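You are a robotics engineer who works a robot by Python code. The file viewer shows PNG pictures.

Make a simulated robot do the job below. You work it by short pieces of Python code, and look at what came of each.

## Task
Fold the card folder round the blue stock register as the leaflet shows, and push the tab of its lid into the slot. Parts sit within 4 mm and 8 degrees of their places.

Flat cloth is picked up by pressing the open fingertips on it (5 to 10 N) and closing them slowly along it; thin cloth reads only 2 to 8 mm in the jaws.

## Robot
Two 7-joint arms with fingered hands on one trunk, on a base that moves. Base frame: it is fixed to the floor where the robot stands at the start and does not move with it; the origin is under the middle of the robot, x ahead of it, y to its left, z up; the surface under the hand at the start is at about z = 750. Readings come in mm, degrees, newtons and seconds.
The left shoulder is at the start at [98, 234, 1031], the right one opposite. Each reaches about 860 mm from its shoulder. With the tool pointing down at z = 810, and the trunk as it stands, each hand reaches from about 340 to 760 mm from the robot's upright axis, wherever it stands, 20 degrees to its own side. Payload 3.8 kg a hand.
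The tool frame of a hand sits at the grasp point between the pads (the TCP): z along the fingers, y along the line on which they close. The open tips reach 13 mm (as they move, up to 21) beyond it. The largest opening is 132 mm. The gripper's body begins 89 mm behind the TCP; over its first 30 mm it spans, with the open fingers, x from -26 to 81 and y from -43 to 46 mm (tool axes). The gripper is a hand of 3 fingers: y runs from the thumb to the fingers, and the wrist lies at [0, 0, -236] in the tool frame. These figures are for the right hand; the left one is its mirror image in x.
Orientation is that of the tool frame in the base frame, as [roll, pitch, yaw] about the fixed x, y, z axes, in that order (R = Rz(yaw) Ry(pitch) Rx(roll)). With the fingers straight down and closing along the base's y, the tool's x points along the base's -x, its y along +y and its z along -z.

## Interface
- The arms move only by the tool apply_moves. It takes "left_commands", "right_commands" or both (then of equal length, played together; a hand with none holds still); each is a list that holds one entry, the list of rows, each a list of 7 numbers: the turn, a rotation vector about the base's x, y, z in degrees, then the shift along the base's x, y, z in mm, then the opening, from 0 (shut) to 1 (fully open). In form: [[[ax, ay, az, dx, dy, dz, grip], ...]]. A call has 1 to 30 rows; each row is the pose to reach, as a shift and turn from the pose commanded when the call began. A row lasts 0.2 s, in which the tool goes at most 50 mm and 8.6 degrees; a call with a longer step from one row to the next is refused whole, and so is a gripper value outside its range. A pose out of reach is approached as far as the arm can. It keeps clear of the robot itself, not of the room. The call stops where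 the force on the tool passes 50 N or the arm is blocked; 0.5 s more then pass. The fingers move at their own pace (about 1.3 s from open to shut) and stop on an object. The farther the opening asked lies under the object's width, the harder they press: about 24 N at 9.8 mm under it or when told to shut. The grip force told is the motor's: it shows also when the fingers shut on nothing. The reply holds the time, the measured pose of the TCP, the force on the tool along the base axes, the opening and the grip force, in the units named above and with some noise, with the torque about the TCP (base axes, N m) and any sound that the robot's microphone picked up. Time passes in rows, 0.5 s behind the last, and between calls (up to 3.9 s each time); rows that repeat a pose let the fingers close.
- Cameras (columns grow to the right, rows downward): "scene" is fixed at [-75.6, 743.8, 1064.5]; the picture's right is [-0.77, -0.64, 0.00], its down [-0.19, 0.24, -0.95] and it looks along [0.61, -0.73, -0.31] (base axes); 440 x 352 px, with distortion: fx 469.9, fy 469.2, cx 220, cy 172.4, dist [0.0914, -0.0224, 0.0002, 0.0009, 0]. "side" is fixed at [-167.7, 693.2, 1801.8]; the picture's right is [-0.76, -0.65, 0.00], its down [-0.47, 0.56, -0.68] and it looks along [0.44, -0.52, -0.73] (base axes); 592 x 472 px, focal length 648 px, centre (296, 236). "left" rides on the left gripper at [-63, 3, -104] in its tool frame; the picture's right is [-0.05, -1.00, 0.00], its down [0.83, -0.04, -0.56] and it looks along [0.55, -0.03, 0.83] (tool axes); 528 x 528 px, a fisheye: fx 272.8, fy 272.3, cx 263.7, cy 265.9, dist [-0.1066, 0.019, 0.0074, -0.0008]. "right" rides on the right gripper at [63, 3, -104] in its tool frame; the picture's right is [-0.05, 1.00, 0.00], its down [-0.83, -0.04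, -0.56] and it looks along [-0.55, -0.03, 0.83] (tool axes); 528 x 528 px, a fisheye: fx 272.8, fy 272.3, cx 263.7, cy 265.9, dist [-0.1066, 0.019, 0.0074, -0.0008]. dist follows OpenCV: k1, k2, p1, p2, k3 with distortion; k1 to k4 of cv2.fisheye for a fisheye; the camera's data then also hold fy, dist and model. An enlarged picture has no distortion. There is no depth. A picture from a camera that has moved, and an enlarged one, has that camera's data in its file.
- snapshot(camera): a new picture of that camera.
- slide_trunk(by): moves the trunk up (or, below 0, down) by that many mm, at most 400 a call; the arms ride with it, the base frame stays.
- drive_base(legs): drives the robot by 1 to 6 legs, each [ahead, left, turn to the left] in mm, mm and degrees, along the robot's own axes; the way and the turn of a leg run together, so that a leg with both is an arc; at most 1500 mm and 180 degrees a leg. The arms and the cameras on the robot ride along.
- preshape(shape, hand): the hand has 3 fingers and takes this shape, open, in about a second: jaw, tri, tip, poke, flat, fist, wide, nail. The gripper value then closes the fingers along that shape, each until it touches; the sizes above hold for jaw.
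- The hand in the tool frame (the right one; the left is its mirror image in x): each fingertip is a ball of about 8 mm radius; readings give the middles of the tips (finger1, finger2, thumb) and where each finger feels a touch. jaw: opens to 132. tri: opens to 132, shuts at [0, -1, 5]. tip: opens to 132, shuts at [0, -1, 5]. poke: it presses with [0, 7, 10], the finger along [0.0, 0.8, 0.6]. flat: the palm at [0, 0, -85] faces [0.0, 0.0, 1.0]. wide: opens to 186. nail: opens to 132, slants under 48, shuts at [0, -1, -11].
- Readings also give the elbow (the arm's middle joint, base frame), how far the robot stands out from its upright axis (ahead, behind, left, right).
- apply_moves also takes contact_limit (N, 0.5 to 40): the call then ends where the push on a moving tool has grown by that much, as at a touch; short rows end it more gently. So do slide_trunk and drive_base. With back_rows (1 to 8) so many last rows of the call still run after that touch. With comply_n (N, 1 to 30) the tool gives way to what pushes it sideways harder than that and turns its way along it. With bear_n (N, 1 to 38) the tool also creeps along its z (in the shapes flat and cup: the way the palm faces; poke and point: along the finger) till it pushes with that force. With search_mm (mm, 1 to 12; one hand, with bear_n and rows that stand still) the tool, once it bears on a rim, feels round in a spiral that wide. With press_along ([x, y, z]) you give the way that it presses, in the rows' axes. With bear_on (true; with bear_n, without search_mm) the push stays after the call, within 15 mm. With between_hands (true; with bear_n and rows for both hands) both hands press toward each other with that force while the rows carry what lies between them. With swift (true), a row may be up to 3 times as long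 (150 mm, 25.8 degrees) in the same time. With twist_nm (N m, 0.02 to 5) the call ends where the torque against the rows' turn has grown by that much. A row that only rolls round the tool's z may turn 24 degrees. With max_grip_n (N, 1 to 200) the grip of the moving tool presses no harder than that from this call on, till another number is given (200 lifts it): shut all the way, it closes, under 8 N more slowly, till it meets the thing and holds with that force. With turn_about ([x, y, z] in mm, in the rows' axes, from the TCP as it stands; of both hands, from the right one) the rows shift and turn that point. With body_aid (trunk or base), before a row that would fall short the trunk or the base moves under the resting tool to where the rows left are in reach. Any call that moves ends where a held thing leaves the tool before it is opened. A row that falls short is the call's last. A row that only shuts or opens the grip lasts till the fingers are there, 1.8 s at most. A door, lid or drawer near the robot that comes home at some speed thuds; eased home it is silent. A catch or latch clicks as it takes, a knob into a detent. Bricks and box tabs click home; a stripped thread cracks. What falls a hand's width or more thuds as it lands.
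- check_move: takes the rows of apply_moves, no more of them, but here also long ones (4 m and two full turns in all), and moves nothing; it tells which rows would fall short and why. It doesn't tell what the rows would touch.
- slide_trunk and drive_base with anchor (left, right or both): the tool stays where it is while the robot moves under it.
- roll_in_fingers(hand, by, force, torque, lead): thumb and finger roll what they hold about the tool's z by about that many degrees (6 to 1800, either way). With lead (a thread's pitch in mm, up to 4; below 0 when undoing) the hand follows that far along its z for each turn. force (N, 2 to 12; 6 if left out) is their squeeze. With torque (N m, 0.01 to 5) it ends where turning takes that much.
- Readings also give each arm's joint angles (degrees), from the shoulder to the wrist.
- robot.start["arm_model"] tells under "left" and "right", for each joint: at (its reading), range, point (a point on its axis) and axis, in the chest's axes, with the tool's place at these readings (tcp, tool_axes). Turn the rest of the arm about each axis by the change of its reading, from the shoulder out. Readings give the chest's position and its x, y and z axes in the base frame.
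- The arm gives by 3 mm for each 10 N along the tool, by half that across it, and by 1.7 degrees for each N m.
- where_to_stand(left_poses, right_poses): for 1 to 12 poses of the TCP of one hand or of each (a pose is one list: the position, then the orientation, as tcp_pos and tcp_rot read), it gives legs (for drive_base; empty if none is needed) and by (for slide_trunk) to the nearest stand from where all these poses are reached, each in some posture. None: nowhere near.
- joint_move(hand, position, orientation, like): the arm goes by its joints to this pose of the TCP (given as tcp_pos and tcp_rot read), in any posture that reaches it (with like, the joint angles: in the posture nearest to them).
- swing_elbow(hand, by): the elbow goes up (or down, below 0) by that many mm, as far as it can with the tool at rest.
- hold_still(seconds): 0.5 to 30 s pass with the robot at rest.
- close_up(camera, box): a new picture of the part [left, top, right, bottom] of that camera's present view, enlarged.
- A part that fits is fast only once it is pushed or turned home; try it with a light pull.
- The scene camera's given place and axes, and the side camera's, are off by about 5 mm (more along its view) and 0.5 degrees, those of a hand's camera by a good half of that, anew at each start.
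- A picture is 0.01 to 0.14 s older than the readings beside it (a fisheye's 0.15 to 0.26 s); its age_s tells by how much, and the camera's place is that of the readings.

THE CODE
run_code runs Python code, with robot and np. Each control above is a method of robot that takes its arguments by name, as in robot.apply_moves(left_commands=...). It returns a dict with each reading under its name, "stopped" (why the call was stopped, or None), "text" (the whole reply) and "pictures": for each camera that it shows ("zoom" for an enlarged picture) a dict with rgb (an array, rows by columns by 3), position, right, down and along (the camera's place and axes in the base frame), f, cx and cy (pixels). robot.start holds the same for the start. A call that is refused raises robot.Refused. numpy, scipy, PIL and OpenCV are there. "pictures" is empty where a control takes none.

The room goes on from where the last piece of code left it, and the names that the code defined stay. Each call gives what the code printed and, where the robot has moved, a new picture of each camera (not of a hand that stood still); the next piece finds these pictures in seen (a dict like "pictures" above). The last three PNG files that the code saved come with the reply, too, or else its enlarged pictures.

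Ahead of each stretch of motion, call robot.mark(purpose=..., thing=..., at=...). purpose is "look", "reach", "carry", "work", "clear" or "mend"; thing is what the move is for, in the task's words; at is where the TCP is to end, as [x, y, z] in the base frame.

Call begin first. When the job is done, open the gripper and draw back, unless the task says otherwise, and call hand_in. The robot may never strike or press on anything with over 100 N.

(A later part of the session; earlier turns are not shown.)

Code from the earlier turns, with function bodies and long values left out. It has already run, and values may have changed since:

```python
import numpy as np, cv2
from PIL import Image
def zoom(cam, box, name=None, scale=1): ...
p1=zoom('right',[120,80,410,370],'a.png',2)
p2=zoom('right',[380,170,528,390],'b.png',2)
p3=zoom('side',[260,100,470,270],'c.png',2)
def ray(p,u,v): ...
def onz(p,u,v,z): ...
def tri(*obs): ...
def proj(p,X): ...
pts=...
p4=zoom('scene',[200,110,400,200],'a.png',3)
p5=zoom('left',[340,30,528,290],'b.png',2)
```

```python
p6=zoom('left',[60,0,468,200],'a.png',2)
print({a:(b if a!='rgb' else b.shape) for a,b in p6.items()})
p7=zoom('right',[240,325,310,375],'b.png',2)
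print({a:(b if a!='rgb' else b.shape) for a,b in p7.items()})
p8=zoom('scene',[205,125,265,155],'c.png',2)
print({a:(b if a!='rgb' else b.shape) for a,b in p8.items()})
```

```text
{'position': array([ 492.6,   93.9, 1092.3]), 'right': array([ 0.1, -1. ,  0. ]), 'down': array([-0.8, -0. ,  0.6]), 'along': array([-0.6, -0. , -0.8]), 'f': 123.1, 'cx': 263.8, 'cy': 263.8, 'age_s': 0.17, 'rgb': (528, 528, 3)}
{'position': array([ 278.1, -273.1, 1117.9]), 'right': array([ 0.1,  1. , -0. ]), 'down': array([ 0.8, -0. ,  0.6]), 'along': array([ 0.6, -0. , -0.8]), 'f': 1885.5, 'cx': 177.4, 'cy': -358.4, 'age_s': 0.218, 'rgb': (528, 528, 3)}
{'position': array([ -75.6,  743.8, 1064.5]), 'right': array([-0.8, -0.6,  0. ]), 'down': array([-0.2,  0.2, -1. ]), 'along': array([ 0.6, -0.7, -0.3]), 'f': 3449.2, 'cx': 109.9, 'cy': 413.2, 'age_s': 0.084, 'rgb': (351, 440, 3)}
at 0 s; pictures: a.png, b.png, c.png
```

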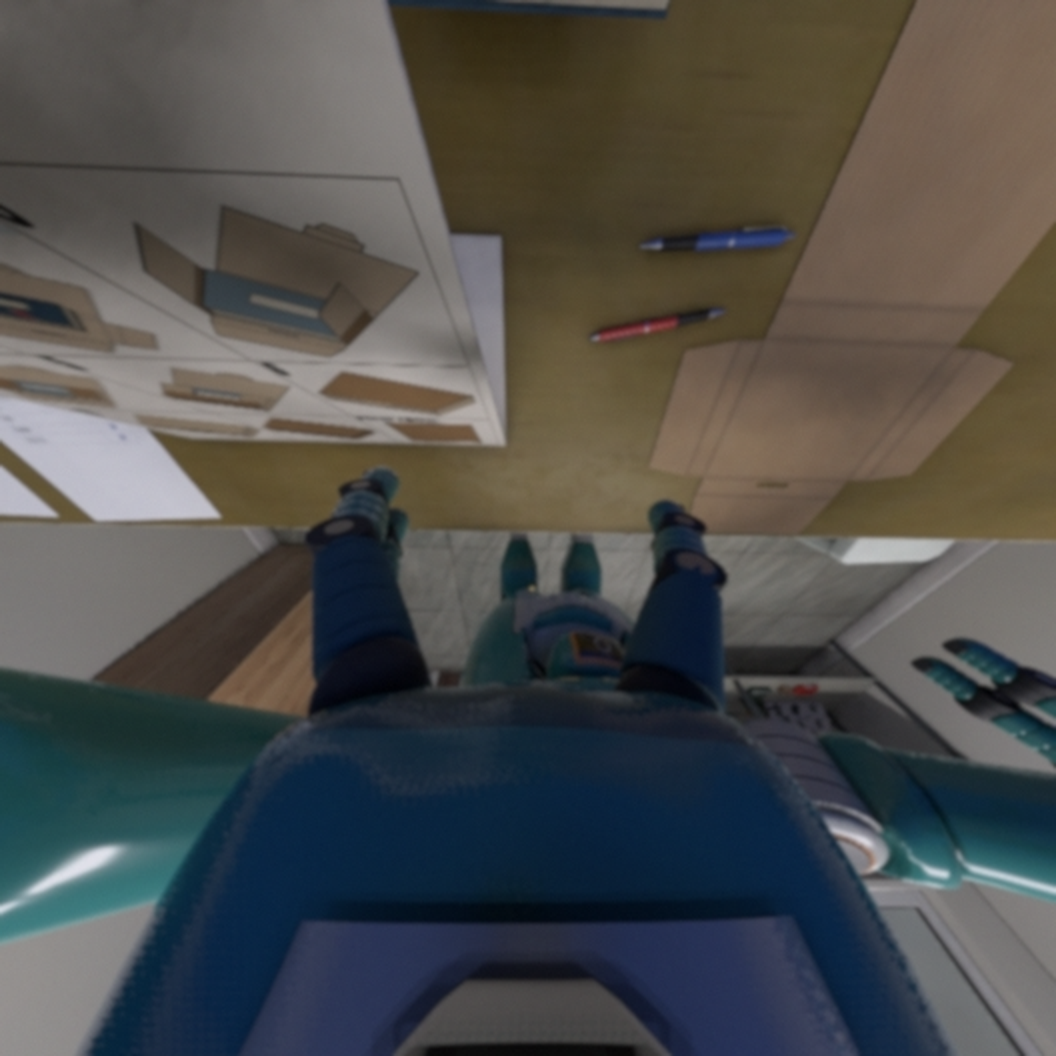

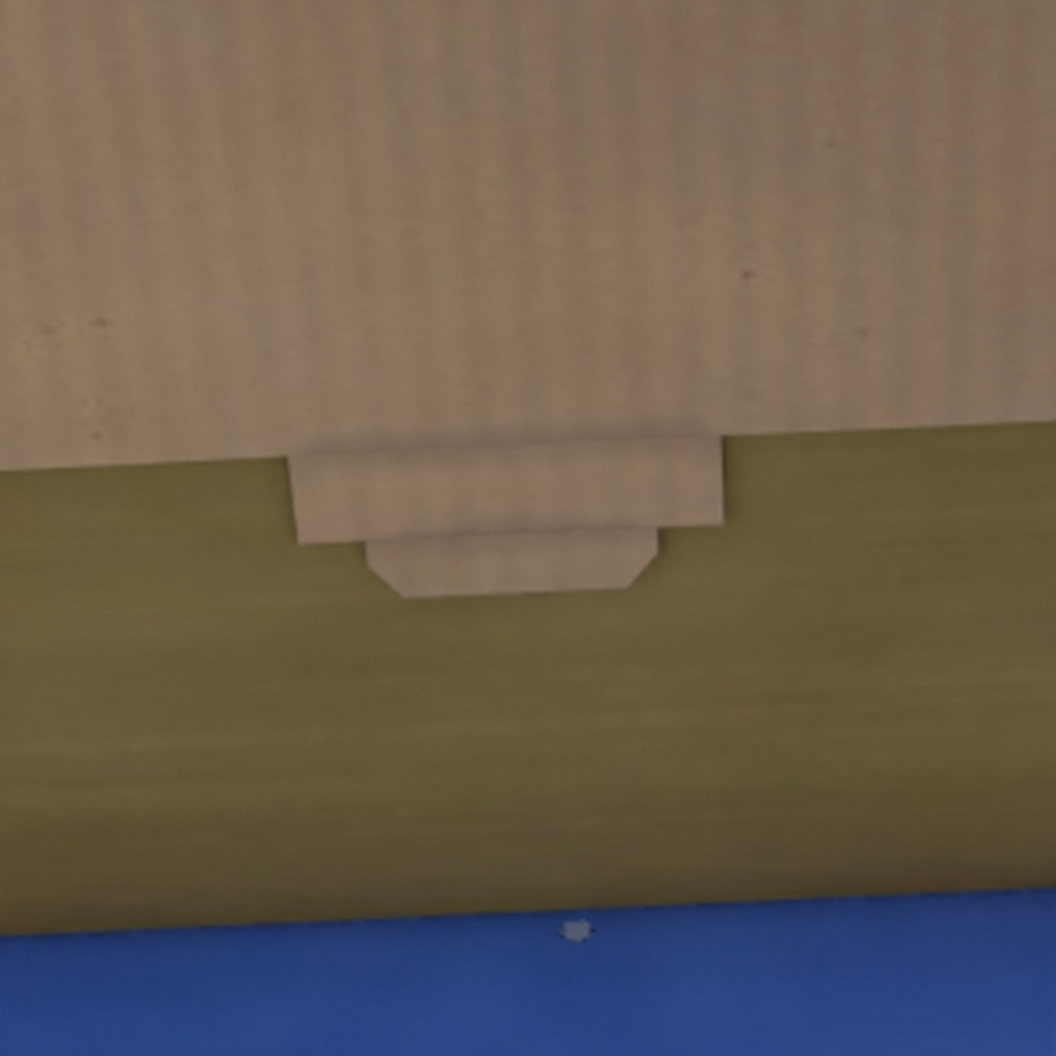

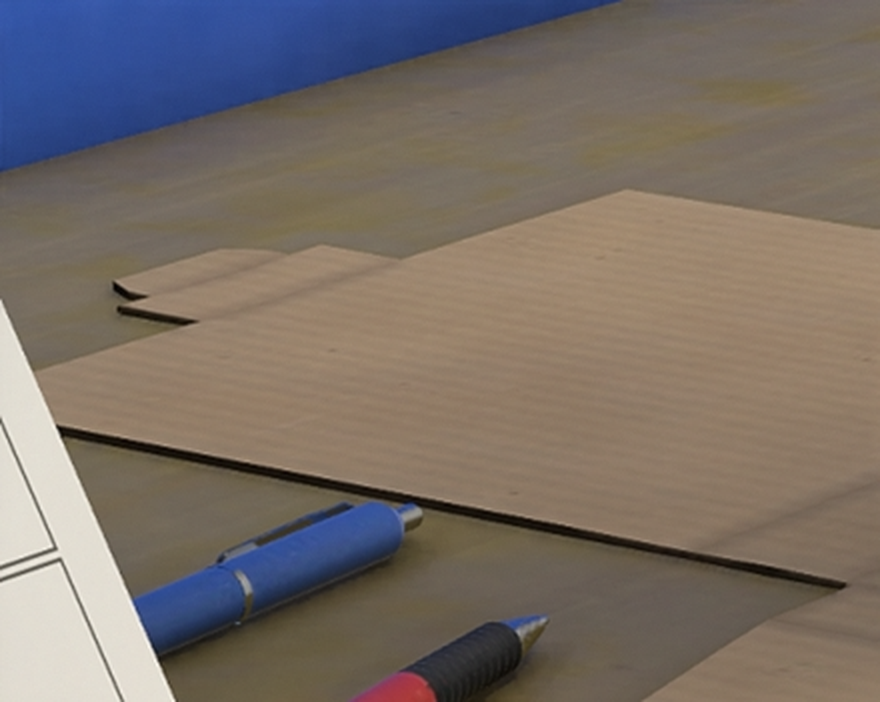

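```python
Z=752
print('right cam')
for k,uv in dict(F_l=(706,253),F_r=(293,291),Fc_l=(716,410),Fc_r=(305,445),b_fl=(713,474),b_fr=(318,503),b_bl=(689,716),b_br=(378,736),Lidc_l=(687,752),Lidc_r=(387,772),lid_l=(674,905),lid_r=(421,917),
  Lc_f=(762,471),Lc_b=(733,711),L_f=(864,485),L_b=(819,693),Rc_f=(272,508),Rc_b=(335,736),R_f=(181,536),R_b=(253,727),s1=(555,461),s2=(555,474),s3=(468,467),s4=(469,481),
  edge1=(0,301),edge2=(1050,197),wall1=(240,1004),wall2=(840,978),penb=(710,801),penr=(770,740),cup=(222,885)).items():
    print(k,onz(p1,uv[0]/2,uv[1]/2,Z))
print('tab')
for uv in [(288,456),(723,435),(299,544),(724,523),(366,541),(657,526),(367,565),(658,553),(404,598),(627,587)]:
    print(uv,onz(p7,uv[0]/2,uv[1]/2,Z))
print('left cam')
for k,uv in dict(b_bl=(516,630),b_br=(870,643),L_b=(366,651),L_f=(301,866),R_b=(978,675),R_f=(787,880),b_fl=(399,886),b_fr=(668,893),book=(332,35),book2=(0,18),stand_b=(25,438),stand_f=(34,827),
   pb1=(284,458),pb2=(571,438),pr1=(190,628),pr2=(443,578)).items():
    print(k,onz(p5,uv[0]/2,uv[1]/2,Z))
pb=zoom('side',[80,150,200,240],'a.png',2)
pc=zoom('right',[440,290,528,370],'b.png',2)
print({a:(b if a!='rgb' else b.shape) for a,b in pc.items()})
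Image.fromarray(robot.start['pictures']['right']['rgb'][270:400,400:528]).resize((1024,1040),Image.BICUBIC).save('c.png')
```

```text
right cam
F_l [ 268.2 -186.6  752. ]
F_r [ 272.7 -382.5  752. ]
Fc_l [ 335.5 -174.   752. ]
Fc_r [ 341.2 -393.4  752. ]
b_fl [ 367.8 -171.8  752. ]
b_fr [ 372.  -393.4  752. ]
b_bl [ 529.  -169.8  752. ]
b_br [ 534.9 -388.3  752. ]
Lidc_l [ 560.4 -168.2  752. ]
Lidc_r [ 567.6 -387.4  752. ]
lid_l [ 726.7 -164.   752. ]
lid_r [ 731.4 -385.2  752. ]
Lc_f [ 367.6 -145.1  752. ]
Lc_b [ 526.4 -139.9  752. ]
L_f [378.1 -87.1 752. ]
L_b [514.7 -83.7 752. ]
Rc_f [ 373.4 -420.2  752. ]
Rc_b [ 533.3 -418.7  752. ]
R_f [ 386.6 -477.6  752. ]
R_b [ 522.6 -474.6  752. ]
s1 [ 356.4 -258.8  752. ]
s2 [ 363.2 -259.   752. ]
s3 [ 357.1 -306.6  752. ]
s4 [ 364.5 -306.8  752. ]
edge1 [ 269.2 -524.8  752. ]
edge2 [255.8 -35.  752. ]
wall1 [ 854.  -584.1  752. ]
wall2 [840.6   3.4 752. ]
penb [ 608.3 -146.4  752. ]
penr [ 552.7 -110.3  752. ]
cup [ 681.7 -547.4  752. ]
tab
(288, 456) [ 730.6 -307.   752. ]
(723, 435) [ 729.2 -242.9  752. ]
(299, 544) [ 750.8 -306.6  752. ]
(724, 523) [ 749.2 -242.7  752. ]
(366, 541) [ 750.7 -296.5  752. ]
(657, 526) [ 749.4 -252.7  752. ]
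(367, 565) [ 756.3 -296.6  752. ]
(658, 553) [ 755.7 -252.6  752. ]
(404, 598) [ 764.4 -291.4  752. ]
(627, 587) [ 763.5 -257.4  752. ]
left cam
b_bl [ 528.  -166.5  752. ]
b_br [ 532.7 -382.7  752. ]
L_b [513.6 -81.8 752. ]
L_f [379.7 -86.  752. ]
R_b [ 520.9 -466.   752. ]
R_f [ 387.6 -469.5  752. ]
b_fl [ 367.6 -168.3  752. ]
b_fr [ 372.5 -384.7  752. ]
book [697.5   6.9 752. ]
book2 [694.3 131.5 752. ]
stand_b [589.7 123.2 752. ]
stand_f [398.9 118.6 752. ]
pb1 [589.5  -8.  752. ]
pb2 [ 603.6 -149.3  752. ]
pr1 [519.2  26.6 752. ]
pr2 [ 548.6 -111.7  752. ]
{'position': array([ 278.1, -273.1, 1117.9]), 'right': array([ 0.1,  1. , -0. ]), 'down': array([ 0.8, -0. ,  0.6]), 'along': array([ 0.6, -0. , -0.8]), 'f': 259.6, 'cx': -28.8, 'cy': -28.8, 'age_s': 0.218, 'rgb': (528, 528, 3)}
at 0 s; pictures: a.png, b.png, c.png
```

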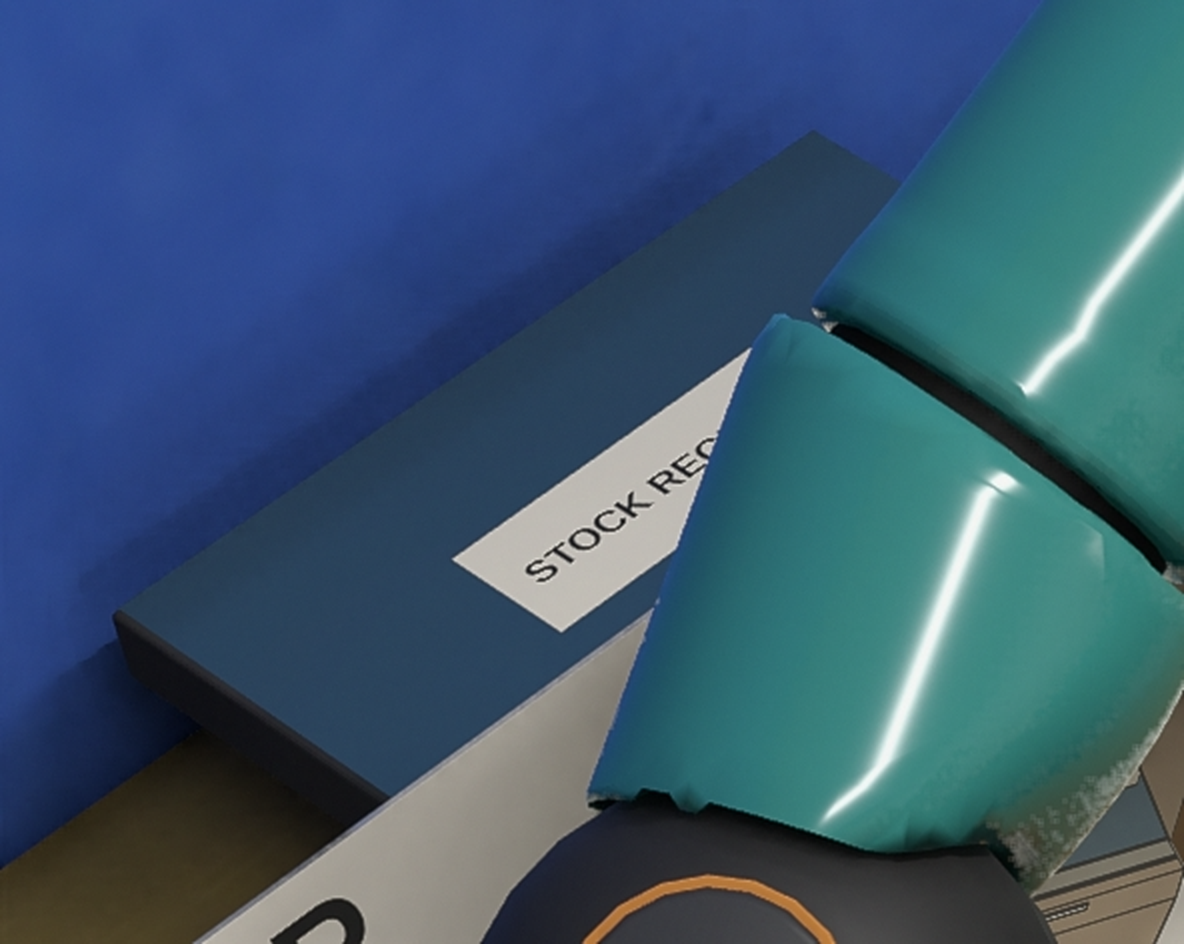

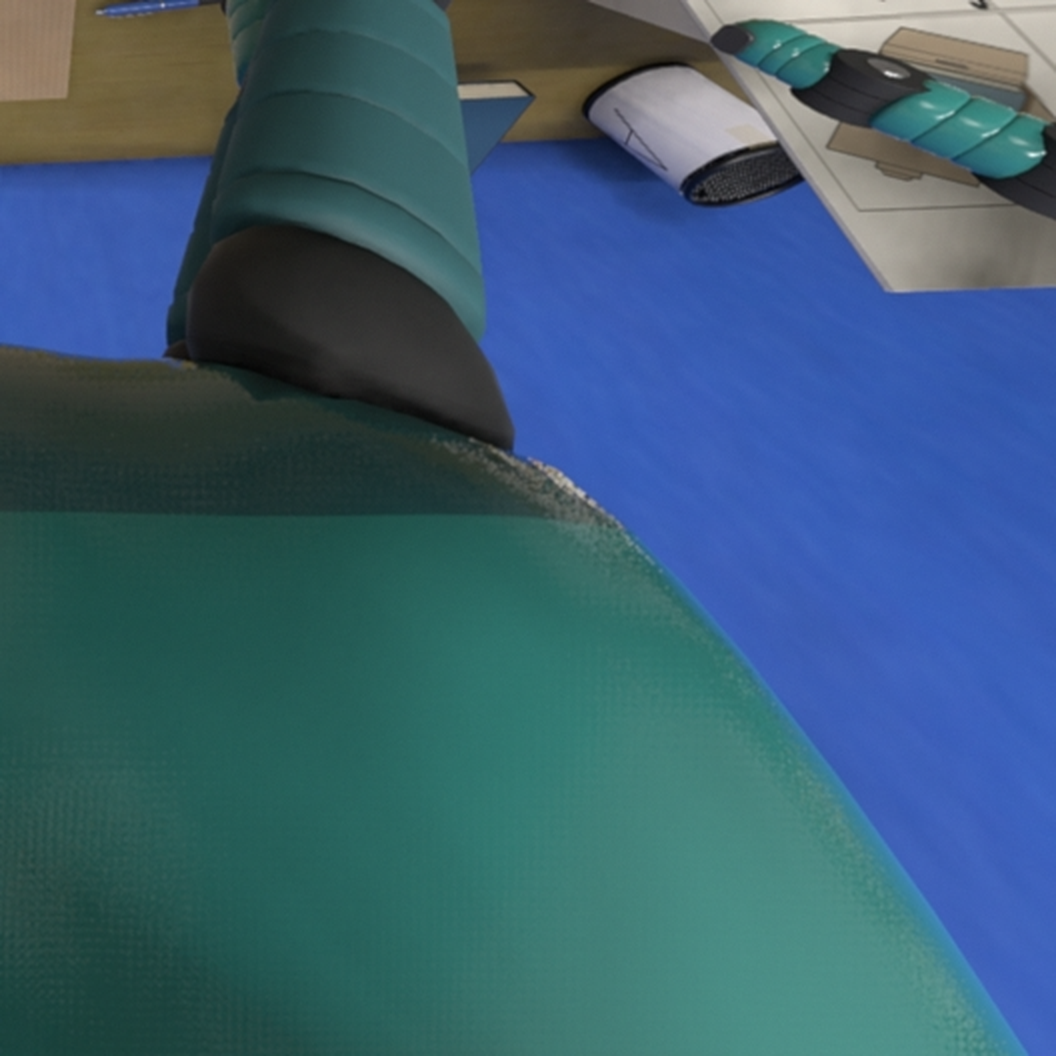

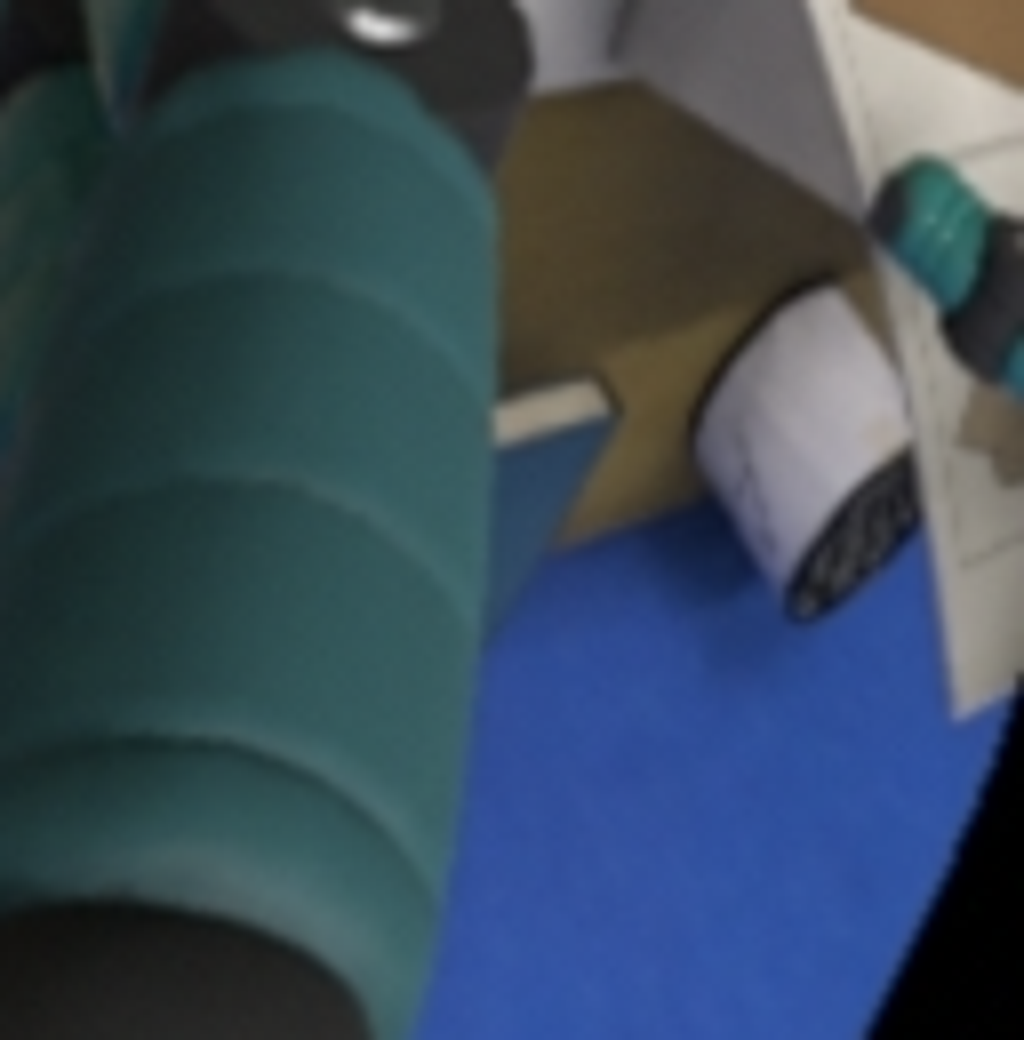

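```python
for z in [775,790,805,820,835,850]:
    print(z,'BL',onz(pb,117/2,612/2,z),'BR',onz(pb,815/2,130/2,z),'leftedge',onz(pb,390/2,797/2,z),'FLtop',onz(pc,534/2,97/2,z),'FLbot',onz(pc,516/2,81/2,z-24),'FRbot(left cam)',onz(p5,332/2,35/2,z-24),onz(p5,0,9,z-24))
print('label', onz(pb,453/2,559/2,800),onz(pb,561/2,632/2,800))
print('wall', onz(pb,0,868/2,750),onz(pb,190/2,735/2,750))
# stand
S=robot.start['pictures']
print('stand top right', tri((pc,887/2,292/2),(S['scene'],165,49)))
print('stand top left', onz(S['side'],6,308,1000),onz(S['side'],6,308,1020))
print('stand foot', onz(S['side'],108,446,750), onz(S['scene'],232,201,750))
pd=zoom('side',[0,230,130,472],'a.png',1)
pe=zoom('right',[380,230,528,380],'b.png',2)
```

```text
775 BL [857.  201.1 775. ] BR [863.4 -15.3 775. ] leftedge [763.5 198.  775. ] FLtop [722.2 290.9 775. ] FLbot [726.7 297.4 751. ] FRbot(left cam) [698.1   6.7 751. ] [694.9 131.6 751. ]
790 BL [842.1 208.3 790. ] BR [848.4  -4.9 790. ] leftedge [749.9 205.3 790. ] FLtop [702.8 266.2 790. ] FLbot [708.3 274.  766. ] FRbot(left cam) [689.   10.5 766. ] [686.  129.9 766. ]
805 BL [827.1 215.5 805. ] BR [833.3   5.4 805. ] leftedge [736.3 212.5 805. ] FLtop [683.4 241.6 805. ] FLbot [690.  250.7 781. ] FRbot(left cam) [680.   14.3 781. ] [677.1 128.3 781. ]
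820 BL [812.1 222.7 820. ] BR [818.3  15.8 820. ] leftedge [722.7 219.7 820. ] FLtop [663.9 216.9 820. ] FLbot [671.7 227.4 796. ] FRbot(left cam) [671.   18.2 796. ] [668.2 126.6 796. ]
835 BL [797.1 229.9 835. ] BR [803.2  26.1 835. ] leftedge [709.1 227.  835. ] FLtop [644.5 192.2 835. ] FLbot [653.3 204.1 811. ] FRbot(left cam) [661.9  22.  811. ] [659.3 124.9 811. ]
850 BL [782.2 237.1 850. ] BR [788.1  36.5 850. ] leftedge [695.5 234.2 850. ] FLtop [625.1 167.6 850. ] FLbot [635.  180.8 826. ] FRbot(left cam) [652.9  25.8 826. ] [650.4 123.3 826. ]
label [788.5 153.6 800. ] [752. 153. 800.]
wall [835.4 257.1 750. ] [836.6 203.2 750. ]
stand top right (array([ 556.4,  131.3, 1014.3]), [1.6, 1.6])
stand top left [ 557.6  528.  1000. ] [ 539.5  532.2 1020. ]
stand foot [395.  527.5 750. ] [420.1 107.6 750. ]
at 0 s; pictures: a.png, b.png
```

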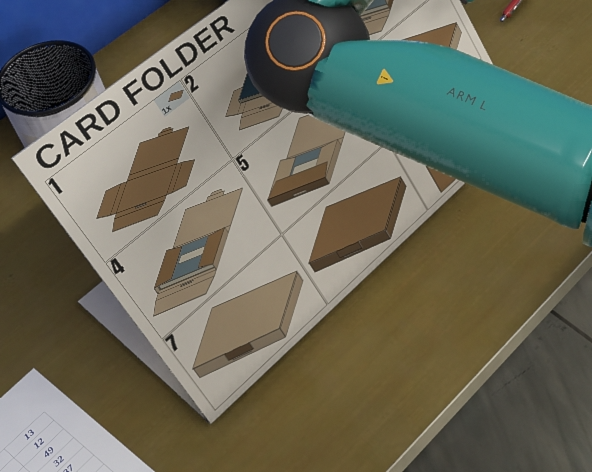

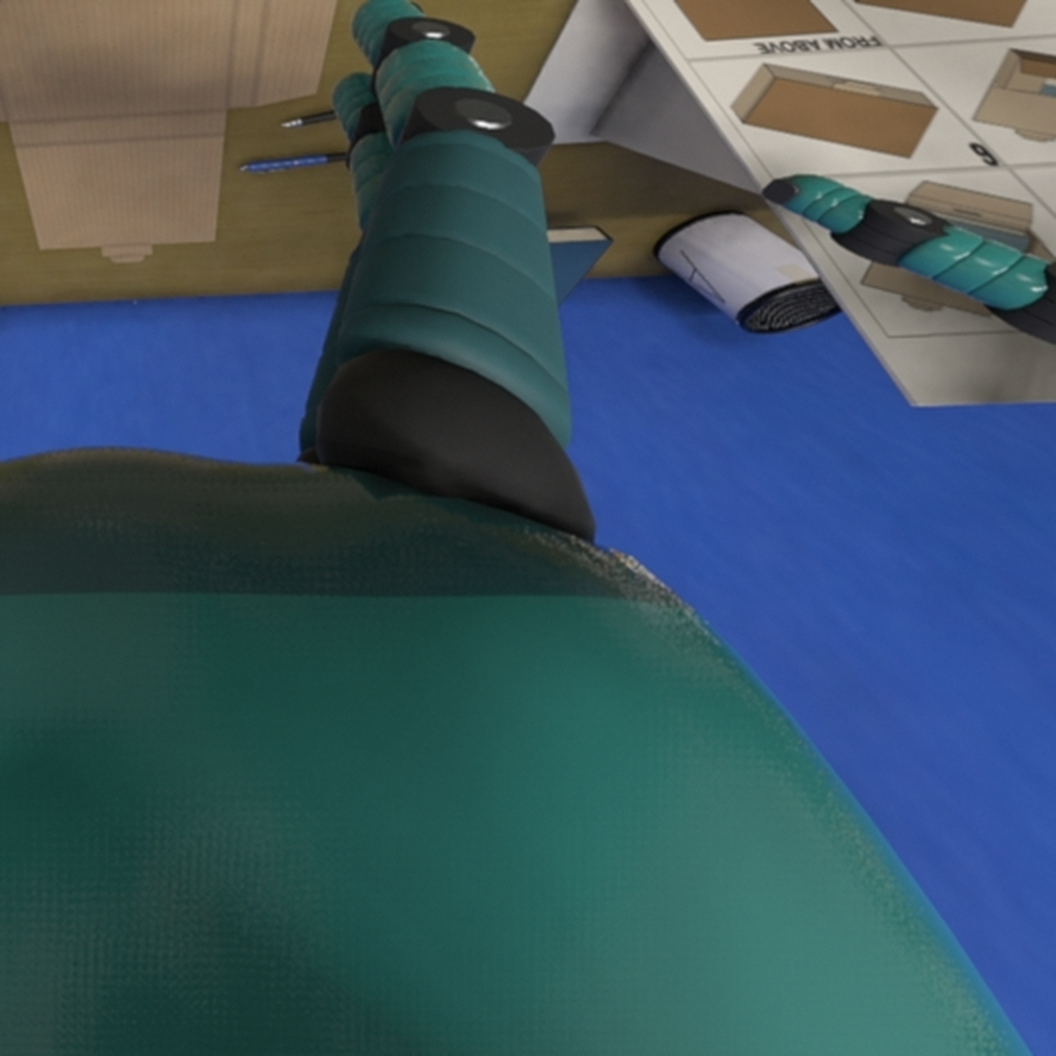

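```python
q1=zoom('scene',[240,140,340,200],'a.png',3)
q2=zoom('scene',[300,125,400,185],'b.png',3)
q3=zoom('scene',[180,52,225,88],'c.png',2)
for q in (q1,q2,q3): print(q['f'],q['cx'],q['cy'],q['rgb'].shape)
```

```text
2082.6 -88.5 185.9 (351, 440, 3)
2112.0 -358.1 253.4 (351, 440, 3)
4607.3 391.2 1176.3 (351, 440, 3)
at 0 s; pictures: a.png, b.png, c.png
```

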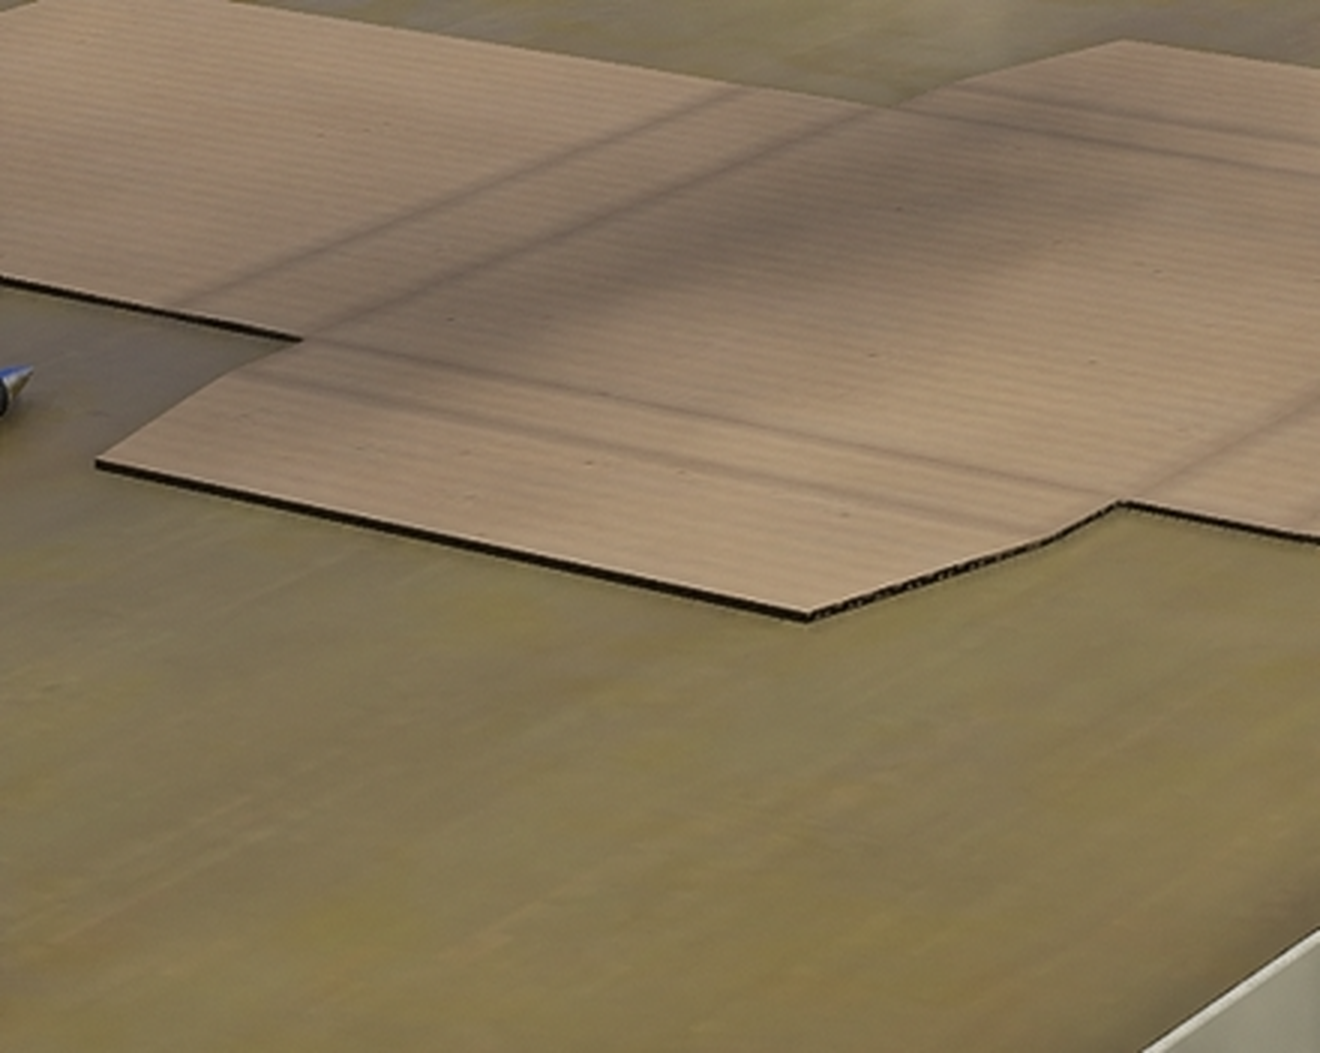

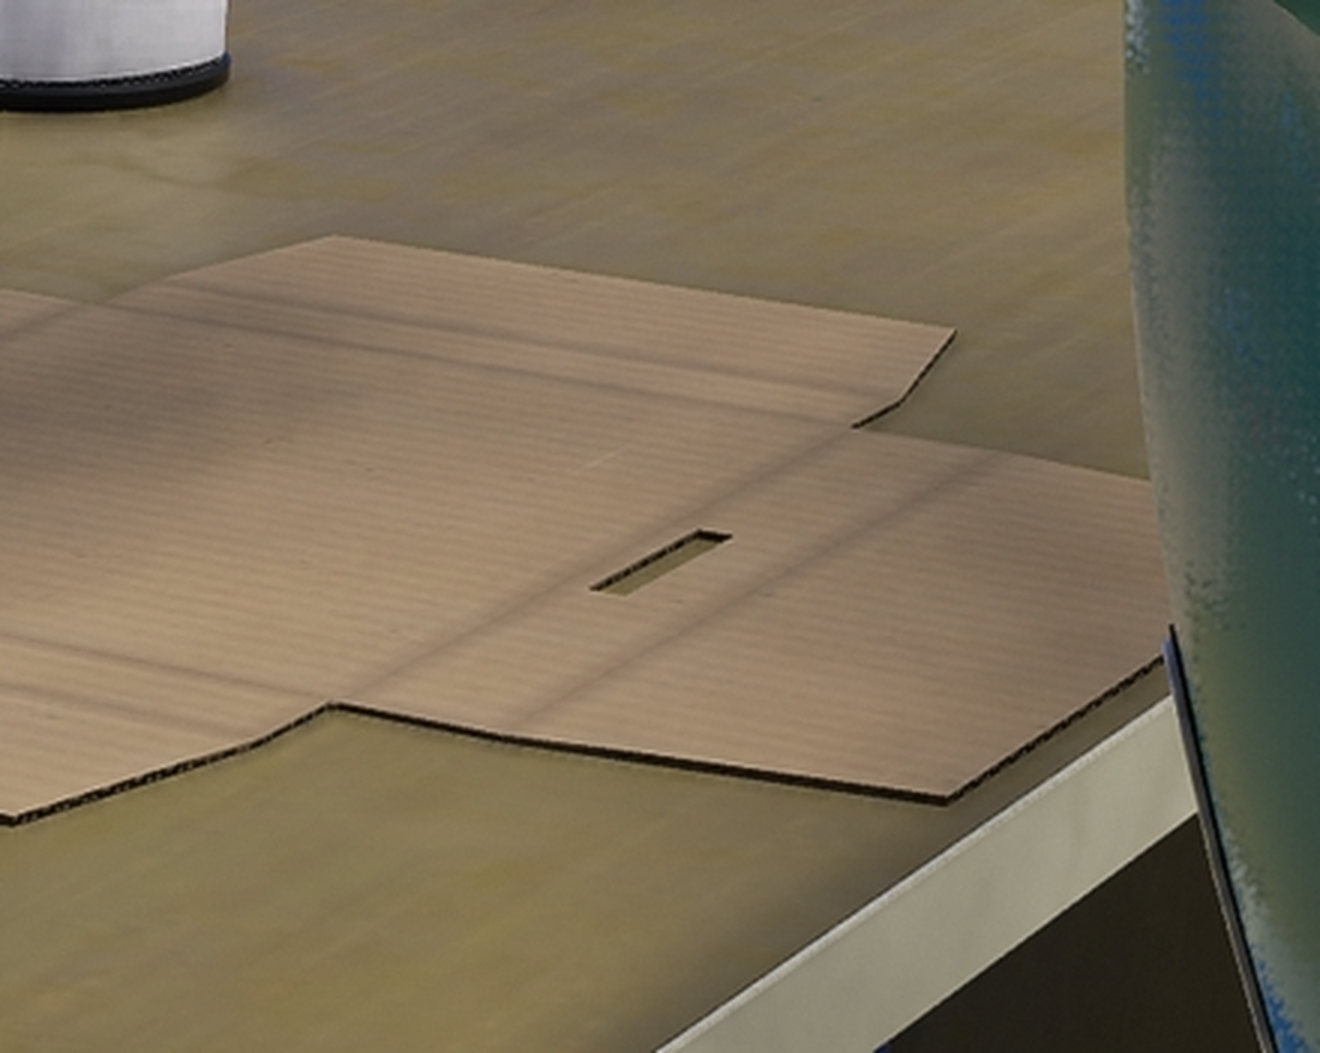

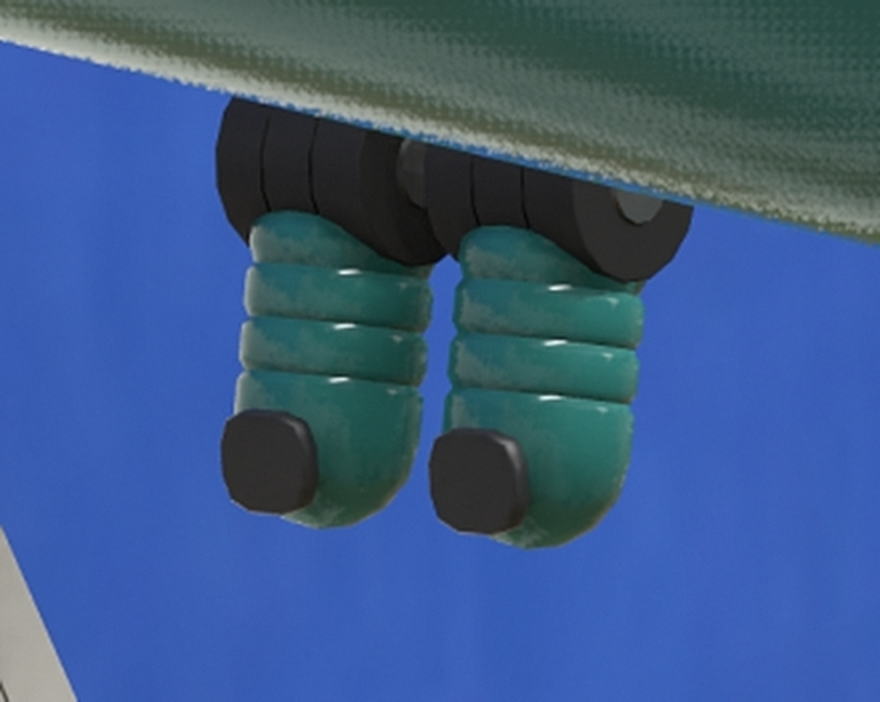

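```python
from scipy.spatial.transform import Rotation as Rot
def ony(p,u,v,y):
    o,d=ray(p,u,v); return o+d*(y-o[1])/d[1]
for uv in [(385,110),(388,150),(395,190),(405,230),(418,260),(430,295),(410,340)]:
    print(uv, ony(S['scene'],*uv,0), ony(S['scene'],*uv,60))
def Rm(rpy): return Rot.from_euler('xyz',rpy,degrees=True).as_matrix()
def rpy(R): return Rot.from_matrix(R).as_euler('xyz',degrees=True)
def frame(z,y):
    z=np.array(z,float); z/=np.linalg.norm(z); y=np.array(y,float); y-=z*(y@z); y/=np.linalg.norm(y)
    return np.column_stack([np.cross(y,z),y,z])
def pose(p,R): return [float(v) for v in list(p)+list(rpy(R))]
for nm,R in [('down,y=+x',frame([0,0,-1],[1,0,0])),('down,y=-x',frame([0,0,-1],[-1,0,0])),('tilt',frame([0,.4,-1],[1,0,0]))]:
    for hand in ['left','right']:
        try:
            r=robot.where_to_stand(**{hand+'_poses':[pose([741,118,806],R),pose([741,118,860],R)]})
            print(nm,hand,r['text'])
        except Exception as e: print(nm,hand,e)
```

```text
(385, 110) [198.5   0.  927.9] [176.4  60.  939. ]
(388, 150) [186.5   0.  864.3] [165.4  60.  880.5]
(395, 190) [168.1   0.  800. ] [148.5  60.  821.3]
(405, 230) [145.1   0.  735.7] [127.3  60.  762.2]
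(418, 260) [119.7   0.  690. ] [104.   60.  720.2]
(430, 295) [ 95.2   0.  635.4] [ 81.4  60.  670. ]
(410, 340) [116.4   0.  539.1] [100.9  60.  581.5]
down,y=+x left legs: [[150.0, -75.0, 0.0]]
by: 0.0
down,y=+x right legs: [[150.0, 150.0, 0.0], [0.0, 0.0, 15.0]]
by: 0.0
down,y=-x left legs: [[150.0, -75.0, 0.0]]
by: 0.0
down,y=-x right legs: [[150.0, 150.0, 0.0], [0.0, 0.0, 15.0]]
by: 0.0
tilt left legs: [[150.0, -150.0, 0.0]]
by: 0.0
tilt right legs: [[150.0, 0.0, 0.0], [0.0, 0.0, 15.0]]
by: 0.0
at 0 s; pictures: scene, side
```

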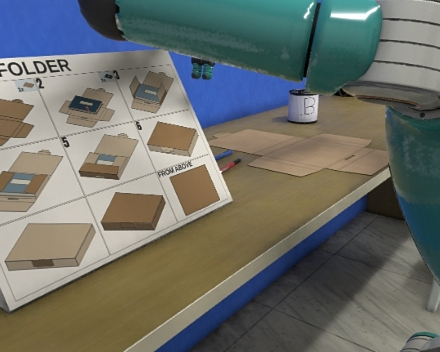

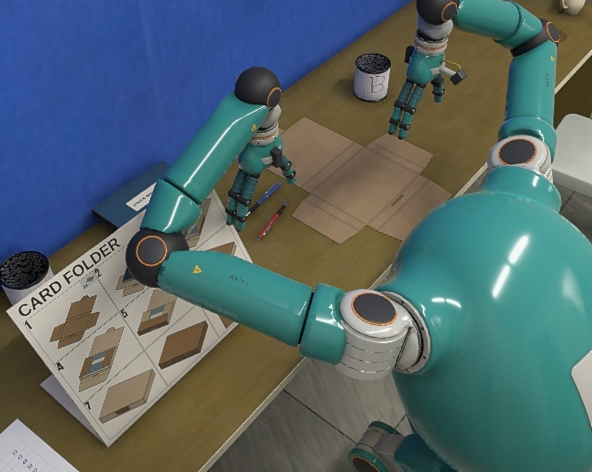

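```python
from scipy.optimize import least_squares
AM=robot.start['arm_model']
def fk(hand,q,chest_p,chest_R):
    m=AM[hand]; R=np.eye(3); t=np.zeros(3); pts=[]
    for i in range(7):
        a=np.array(m['axis'][i]); a/=np.linalg.norm(a); p=np.array(m['point'][i])
        pts.append(R@p+t)
        Ri=Rot.from_rotvec(a*np.radians(q[i]-m['at'][i])).as_matrix()
        t=R@(p-Ri@p)+t; R=R@Ri
    tcp=R@np.array(m['tcp'])+t
    RT=R@np.array(m['tool_axes']).T
    return chest_p+chest_R@tcp, chest_R@RT, np.array([chest_p+chest_R@p for p in pts])
st=robot.start
cp0=np.array(st['chest position']); cR0=np.array(st['chest axes']).T
for h in ['left','right']:
    p,R,pts=fk(h,st[h+'_joint angles'],cp0,cR0); print(h,p,rpy(R)); print(pts)
def ik(hand,p,R,cp,cR,q0,w=0.02,margin=2):
    rg=np.array(AM[hand]['range']); lo=rg[:,0]+margin; hi=rg[:,1]-margin
    q0=np.clip(np.array(q0,float),lo+.01,hi-.01)
    def f(q):
        pp,RR,_=fk(hand,q,cp,cR)
        return np.r_[pp-p, 3*np.degrees(Rot.from_matrix(RR@R.T).as_rotvec()), w*(q-q0)]
    s=least_squares(f,q0,bounds=(lo,hi))
    return s.x, np.linalg.norm(s.fun[:3]), np.linalg.norm(s.fun[3:6])/3
for dx,dy in [(0,0),(70,-150),(70,-278),(70,-200)]:
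  for nm,R in [('down,y=+x',frame([0,0,-1],[1,0,0])),('down,y=-x',frame([0,0,-1],[-1,0,0])),('tilt+',frame([0,.4,-1],[1,0,0])),('tilt-',frame([0,.4,-1],[-1,0,0]))]:
    cp=cp0+[dx,dy,0]
    q,e,er=ik('left',np.array([741,118,806.]),R,cp,cR0,st['left_joint angles'])
    print(dx,dy,nm,q,round(e,1),round(er,1),fk('left',q,cp,cR0)[2][3])
```

```text
left [430.8  91.  985.6] [ 179.9    0.  -180. ]
[[  69.1  173.  1014.3]
 [  99.3  232.9 1030.5]
 [ 184.6  276.7 1043.1]
 [ 393.7  355.1 1087.2]
 [ 424.5  273.7 1136. ]
 [ 430.6   90.7 1222. ]
 [ 430.7   90.8 1167. ]]
right [ 342.2 -277.6 1013.4] [-180.     0.1  179.9]
[[  69.1 -174.8 1014.3]
 [  98.7 -236.  1025.9]
 [ 134.3 -324.  1044.2]
 [ 236.  -517.9 1106.9]
 [ 283.4 -450.9 1163.6]
 [ 341.9 -277.4 1249.7]
 [ 342.  -277.4 1194.8]]
0 0 down,y=+x [ 122.2   21.5  -77.9   11.1  -87.8   86.1 -164.1] 10.1 4.6 [ 418.   176.1 1036.5]
0 0 down,y=-x [122.2  21.5 -77.8  11.  -87.8  86.1  15.8] 10.1 4.6 [ 417.9  176.  1036.5]
0 0 tilt+ [ 123.6   14.1  -87.5   11.   -98.7   88.9 -157.8] 17.4 8.0 [ 408.   135.3 1029.2]
0 0 tilt- [123.6  14.1 -86.8  11.  -99.4  89.   22.1] 17.4 8.0 [ 408.   135.2 1029.2]
70 -150 down,y=+x [ 109.    54.9  -65.    57.   -93.8   94.  -153.8] 0.0 0.0 [ 461.4  222.7 1023.7]
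70 -150 down,y=-x [107.8  54.4 -62.   56.9 -96.   95.2  26.1] 0.0 0.0 [ 461.6  222.  1018.2]
70 -150 tilt+ [ 116.6   47.5  -80.8   56.5 -102.3   98.7 -146.2] 0.0 0.0 [ 479.6  174.6 1041.4]
70 -150 tilt- [ 112.9   46.7  -72.1   56.4 -109.1  102.4   32.7] 0.0 0.0 [ 479.6  175.4 1024.8]
70 -278 down,y=+x [ 108.4   63.5  -69.4   48.2  -89.9   90.9 -170. ] 1.7 1.0 [ 438.6  134.9 1034.6]
70 -278 down,y=-x [106.3  61.5 -62.5  45.3 -94.8  93.8   7.7] 0.0 0.0 [ 442.6  128.8 1025. ]
70 -278 tilt+ [ 112.9   59.3  -80.    55.3 -103.7   94.1 -158.9] 0.0 0.0 [ 453.3  110.1 1042.3]
70 -278 tilt- [ 108.9   58.4  -70.8   55.2 -110.1   97.5   20. ] 0.0 0.0 [ 453.1  111.1 1026.8]
70 -200 down,y=+x [ 107.7   58.6  -64.5   54.5  -93.5   93.7 -160. ] 0.0 0.0 [ 451.6  191.7 1024.8]
70 -200 down,y=-x [106.7  58.1 -61.8  54.4 -95.4  94.8  19.8] 0.0 0.0 [ 451.9  191.1 1020.4]
70 -200 tilt+ [ 115.1   52.9  -80.4   57.7 -102.9   97.2 -150.4] 0.0 0.0 [ 469.3  154.1 1042.1]
70 -200 tilt- [ 111.1   52.   -71.3   57.5 -109.7  100.9   28.5] 0.0 0.0 [ 469.2  155.  1025.1]
at 0 s; pictures: none, as the robot has not moved
```

```python
def Rz(a): return Rot.from_euler('z',a,degrees=True).as_matrix()
def chest(bx,by,h): return np.array([bx,by,0])+Rz(h)@cp0, Rz(h)@cR0
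TH=1.4
ex=Rz(TH)@[1,0,0]; ey=Rz(TH)@[0,1,0]; ez=np.array([0,0,1.])
for b in [(60,0,0),(60,0,15),(60,60,10),(60,100,10),(50,100,20),(60,50,20),(40,50,25),(60,0,25),(70,150,0)]:
    cp,cR=chest(*b)
    for nm,R in [('y=-x',frame(-ez,-ex)),('y=+x',frame(-ez,ex))]:
        out=[]
        for P in ([743,118,806.],[743,118,880.],[451,-280,765.]):
            q,e,er=ik('right',np.array(P),R,cp,cR,st['right_joint angles'])
            out.append((q.round(0),round(e,1),round(er,1)))
        print(b,nm,*out)
ph=zoom('side',[380,20,480,150],'a.png',2)
ph2=zoom('side',[210,110,320,240],'b.png',2)
```

```text
(60, 0, 0) y=-x (array([ 128.,    1.,  -82.,   11.,   97.,  -81., -145.]), np.float64(20.6), np.float64(9.3)) (array([ 134.,    3.,  -82.,   11.,   99.,  -86., -145.]), np.float64(22.2), np.float64(10.1)) (array([  77.,   91.,  -48.,  133.,   89.,  -84., -118.]), np.float64(0.0), np.float64(0.0))
(60, 0, 0) y=+x (array([128.,   1., -81.,  11.,  95., -81.,  35.]), np.float64(20.7), np.float64(9.4)) (array([134.,   3., -80.,  11.,  98., -86.,  35.]), np.float64(22.2), np.float64(10.1)) (array([ 76.,  91., -47., 133.,  89., -85.,  62.]), np.float64(0.0), np.float64(0.0))
(60, 0, 15) y=-x (array([ 120.,   24.,  -70.,   29.,   86.,  -92., -135.]), np.float64(0.1), np.float64(0.0)) (array([ 128.,   22.,  -70.,   21.,   87.,  -98., -139.]), np.float64(0.2), np.float64(0.1)) (array([  38.,  134.,  -34.,  142.,  102.,  -43., -124.]), np.float64(0.2), np.float64(0.1))
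(60, 0, 15) y=+x (array([120.,  23., -69.,  29.,  84., -93.,  45.]), np.float64(0.0), np.float64(0.0)) (array([128.,  21., -69.,  20.,  86., -99.,  40.]), np.float64(0.1), np.float64(0.0)) (array([ 37., 134., -34., 142., 102., -43.,  55.]), np.float64(0.2), np.float64(0.1))
(60, 60, 10) y=-x (array([ 119.,   26.,  -70.,   36.,   86.,  -93., -136.]), np.float64(0.1), np.float64(0.0)) (array([ 126.,   26.,  -69.,   30.,   87.,  -99., -139.]), np.float64(0.1), np.float64(0.0)) (array([  82.,  123.,  -72.,  137.,   96.,  -61., -134.]), np.float64(0.0), np.float64(0.0))
(60, 60, 10) y=+x (array([119.,  26., -68.,  35.,  83., -93.,  43.]), np.float64(0.0), np.float64(0.0)) (array([126.,  25., -68.,  30.,  86., -99.,  41.]), np.float64(0.0), np.float64(0.0)) (array([ 79., 123., -70., 137.,  96., -60.,  46.]), np.float64(0.0), np.float64(0.0))
(60, 100, 10) y=-x (array([ 116.,   35.,  -68.,   47.,   85.,  -94., -134.]), np.float64(0.0), np.float64(0.0)) (array([ 123.,   35.,  -67.,   44.,   87., -100., -135.]), np.float64(0.0), np.float64(0.0)) (array([  85.,  128.,  -79.,  133.,   98.,  -59., -144.]), np.float64(0.0), np.float64(0.0))
(60, 100, 10) y=+x (array([115.,  34., -65.,  47.,  83., -95.,  46.]), np.float64(0.0), np.float64(0.0)) (array([ 122.,   34.,  -65.,   44.,   85., -101.,   44.]), np.float64(0.0), np.float64(0.0)) (array([ 81., 128., -75., 133.,  99., -57.,  35.]), np.float64(0.0), np.float64(0.0))
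(50, 100, 20) y=-x (array([ 109.,   53.,  -64.,   63.,   85.,  -95., -127.]), np.float64(0.0), np.float64(0.0)) (array([ 116.,   53.,  -62.,   61.,   87., -102., -128.]), np.float64(0.0), np.float64(0.0)) (array([  96.,  142.,  -97.,  134.,   97.,  -57., -151.]), np.float64(0.0), np.float64(0.0))
(50, 100, 20) y=+x (array([107.,  52., -60.,  63.,  82., -97.,  53.]), np.float64(0.0), np.float64(0.0)) (array([ 115.,   53.,  -60.,   61.,   85., -103.,   52.]), np.float64(0.0), np.float64(0.0)) (array([ 87., 142., -92., 134., 100., -52.,  28.]), np.float64(0.0), np.float64(0.0))
(60, 50, 20) y=-x (array([ 112.,   46.,  -66.,   59.,   85.,  -95., -124.]), np.float64(0.0), np.float64(0.0)) (array([ 118.,   46.,  -64.,   56.,   87., -102., -126.]), np.float64(0.0), np.float64(0.0)) (array([  91.,  139.,  -90.,  142.,   94.,  -56., -138.]), np.float64(0.0), np.float64(0.0))
(60, 50, 20) y=+x (array([110.,  45., -62.,  58.,  82., -96.,  55.]), np.float64(0.0), np.float64(0.0)) (array([ 118.,   46.,  -62.,   56.,   85., -103.,   54.]), np.float64(0.0), np.float64(0.0)) (array([ 86., 139., -87., 142.,  95., -54.,  42.]), np.float64(0.0), np.float64(0.0))
(40, 50, 25) y=-x (array([ 109.,   53.,  -64.,   60.,   85.,  -95., -125.]), np.float64(0.0), np.float64(0.0)) (array([ 116.,   53.,  -63.,   57.,   87., -102., -126.]), np.float64(0.0), np.float64(0.0)) (array([  95.,  144.,  -97.,  139.,   95.,  -57., -142.]), np.float64(0.0), np.float64(0.0))
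(40, 50, 25) y=+x (array([107.,  52., -60.,  60.,  82., -96.,  54.]), np.float64(0.0), np.float64(0.0)) (array([ 115.,   52.,  -60.,   57.,   85., -103.,   53.]), np.float64(0.0), np.float64(0.0)) (array([ 88., 144., -93., 139.,  97., -52.,  37.]), np.float64(0.0), np.float64(0.0))
(60, 0, 25) y=-x (array([ 112.,   46.,  -65.,   57.,   85.,  -95., -121.]), np.float64(0.0), np.float64(0.0)) (array([ 118.,   47.,  -64.,   54.,   87., -102., -122.]), np.float64(0.0), np.float64(0.0)) (array([  45.,  145.,  -60.,  142.,  115.,  -33., -144.]), np.float64(8.9), np.float64(4.1))
(60, 0, 25) y=+x (array([110.,  46., -62.,  57.,  82., -96.,  59.]), np.float64(0.0), np.float64(0.0)) (array([ 117.,   46.,  -62.,   54.,   85., -103.,   57.]), np.float64(0.0), np.float64(0.0)) (array([ 45., 145., -60., 142., 115., -33.,  36.]), np.float64(8.9), np.float64(4.1))
(70, 150, 0) y=-x (array([ 120.,   24.,  -70.,   36.,   86.,  -93., -143.]), np.float64(0.1), np.float64(0.0)) (array([ 127.,   23.,  -69.,   30.,   87.,  -99., -146.]), np.float64(0.1), np.float64(0.0)) (array([  79.,  116.,  -66.,  124.,   99.,  -65., -151.]), np.float64(0.0), np.float64(0.0))
(70, 150, 0) y=+x (array([120.,  23., -68.,  36.,  84., -93.,  36.]), np.float64(0.0), np.float64(0.0)) (array([127.,  23., -68.,  30.,  86., -99.,  34.]), np.float64(0.0), np.float64(0.0)) (array([ 77., 116., -64., 124.,  99., -64.,  29.]), np.float64(0.0), np.float64(0.0))
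at 0 s; pictures: a.png, b.png
```

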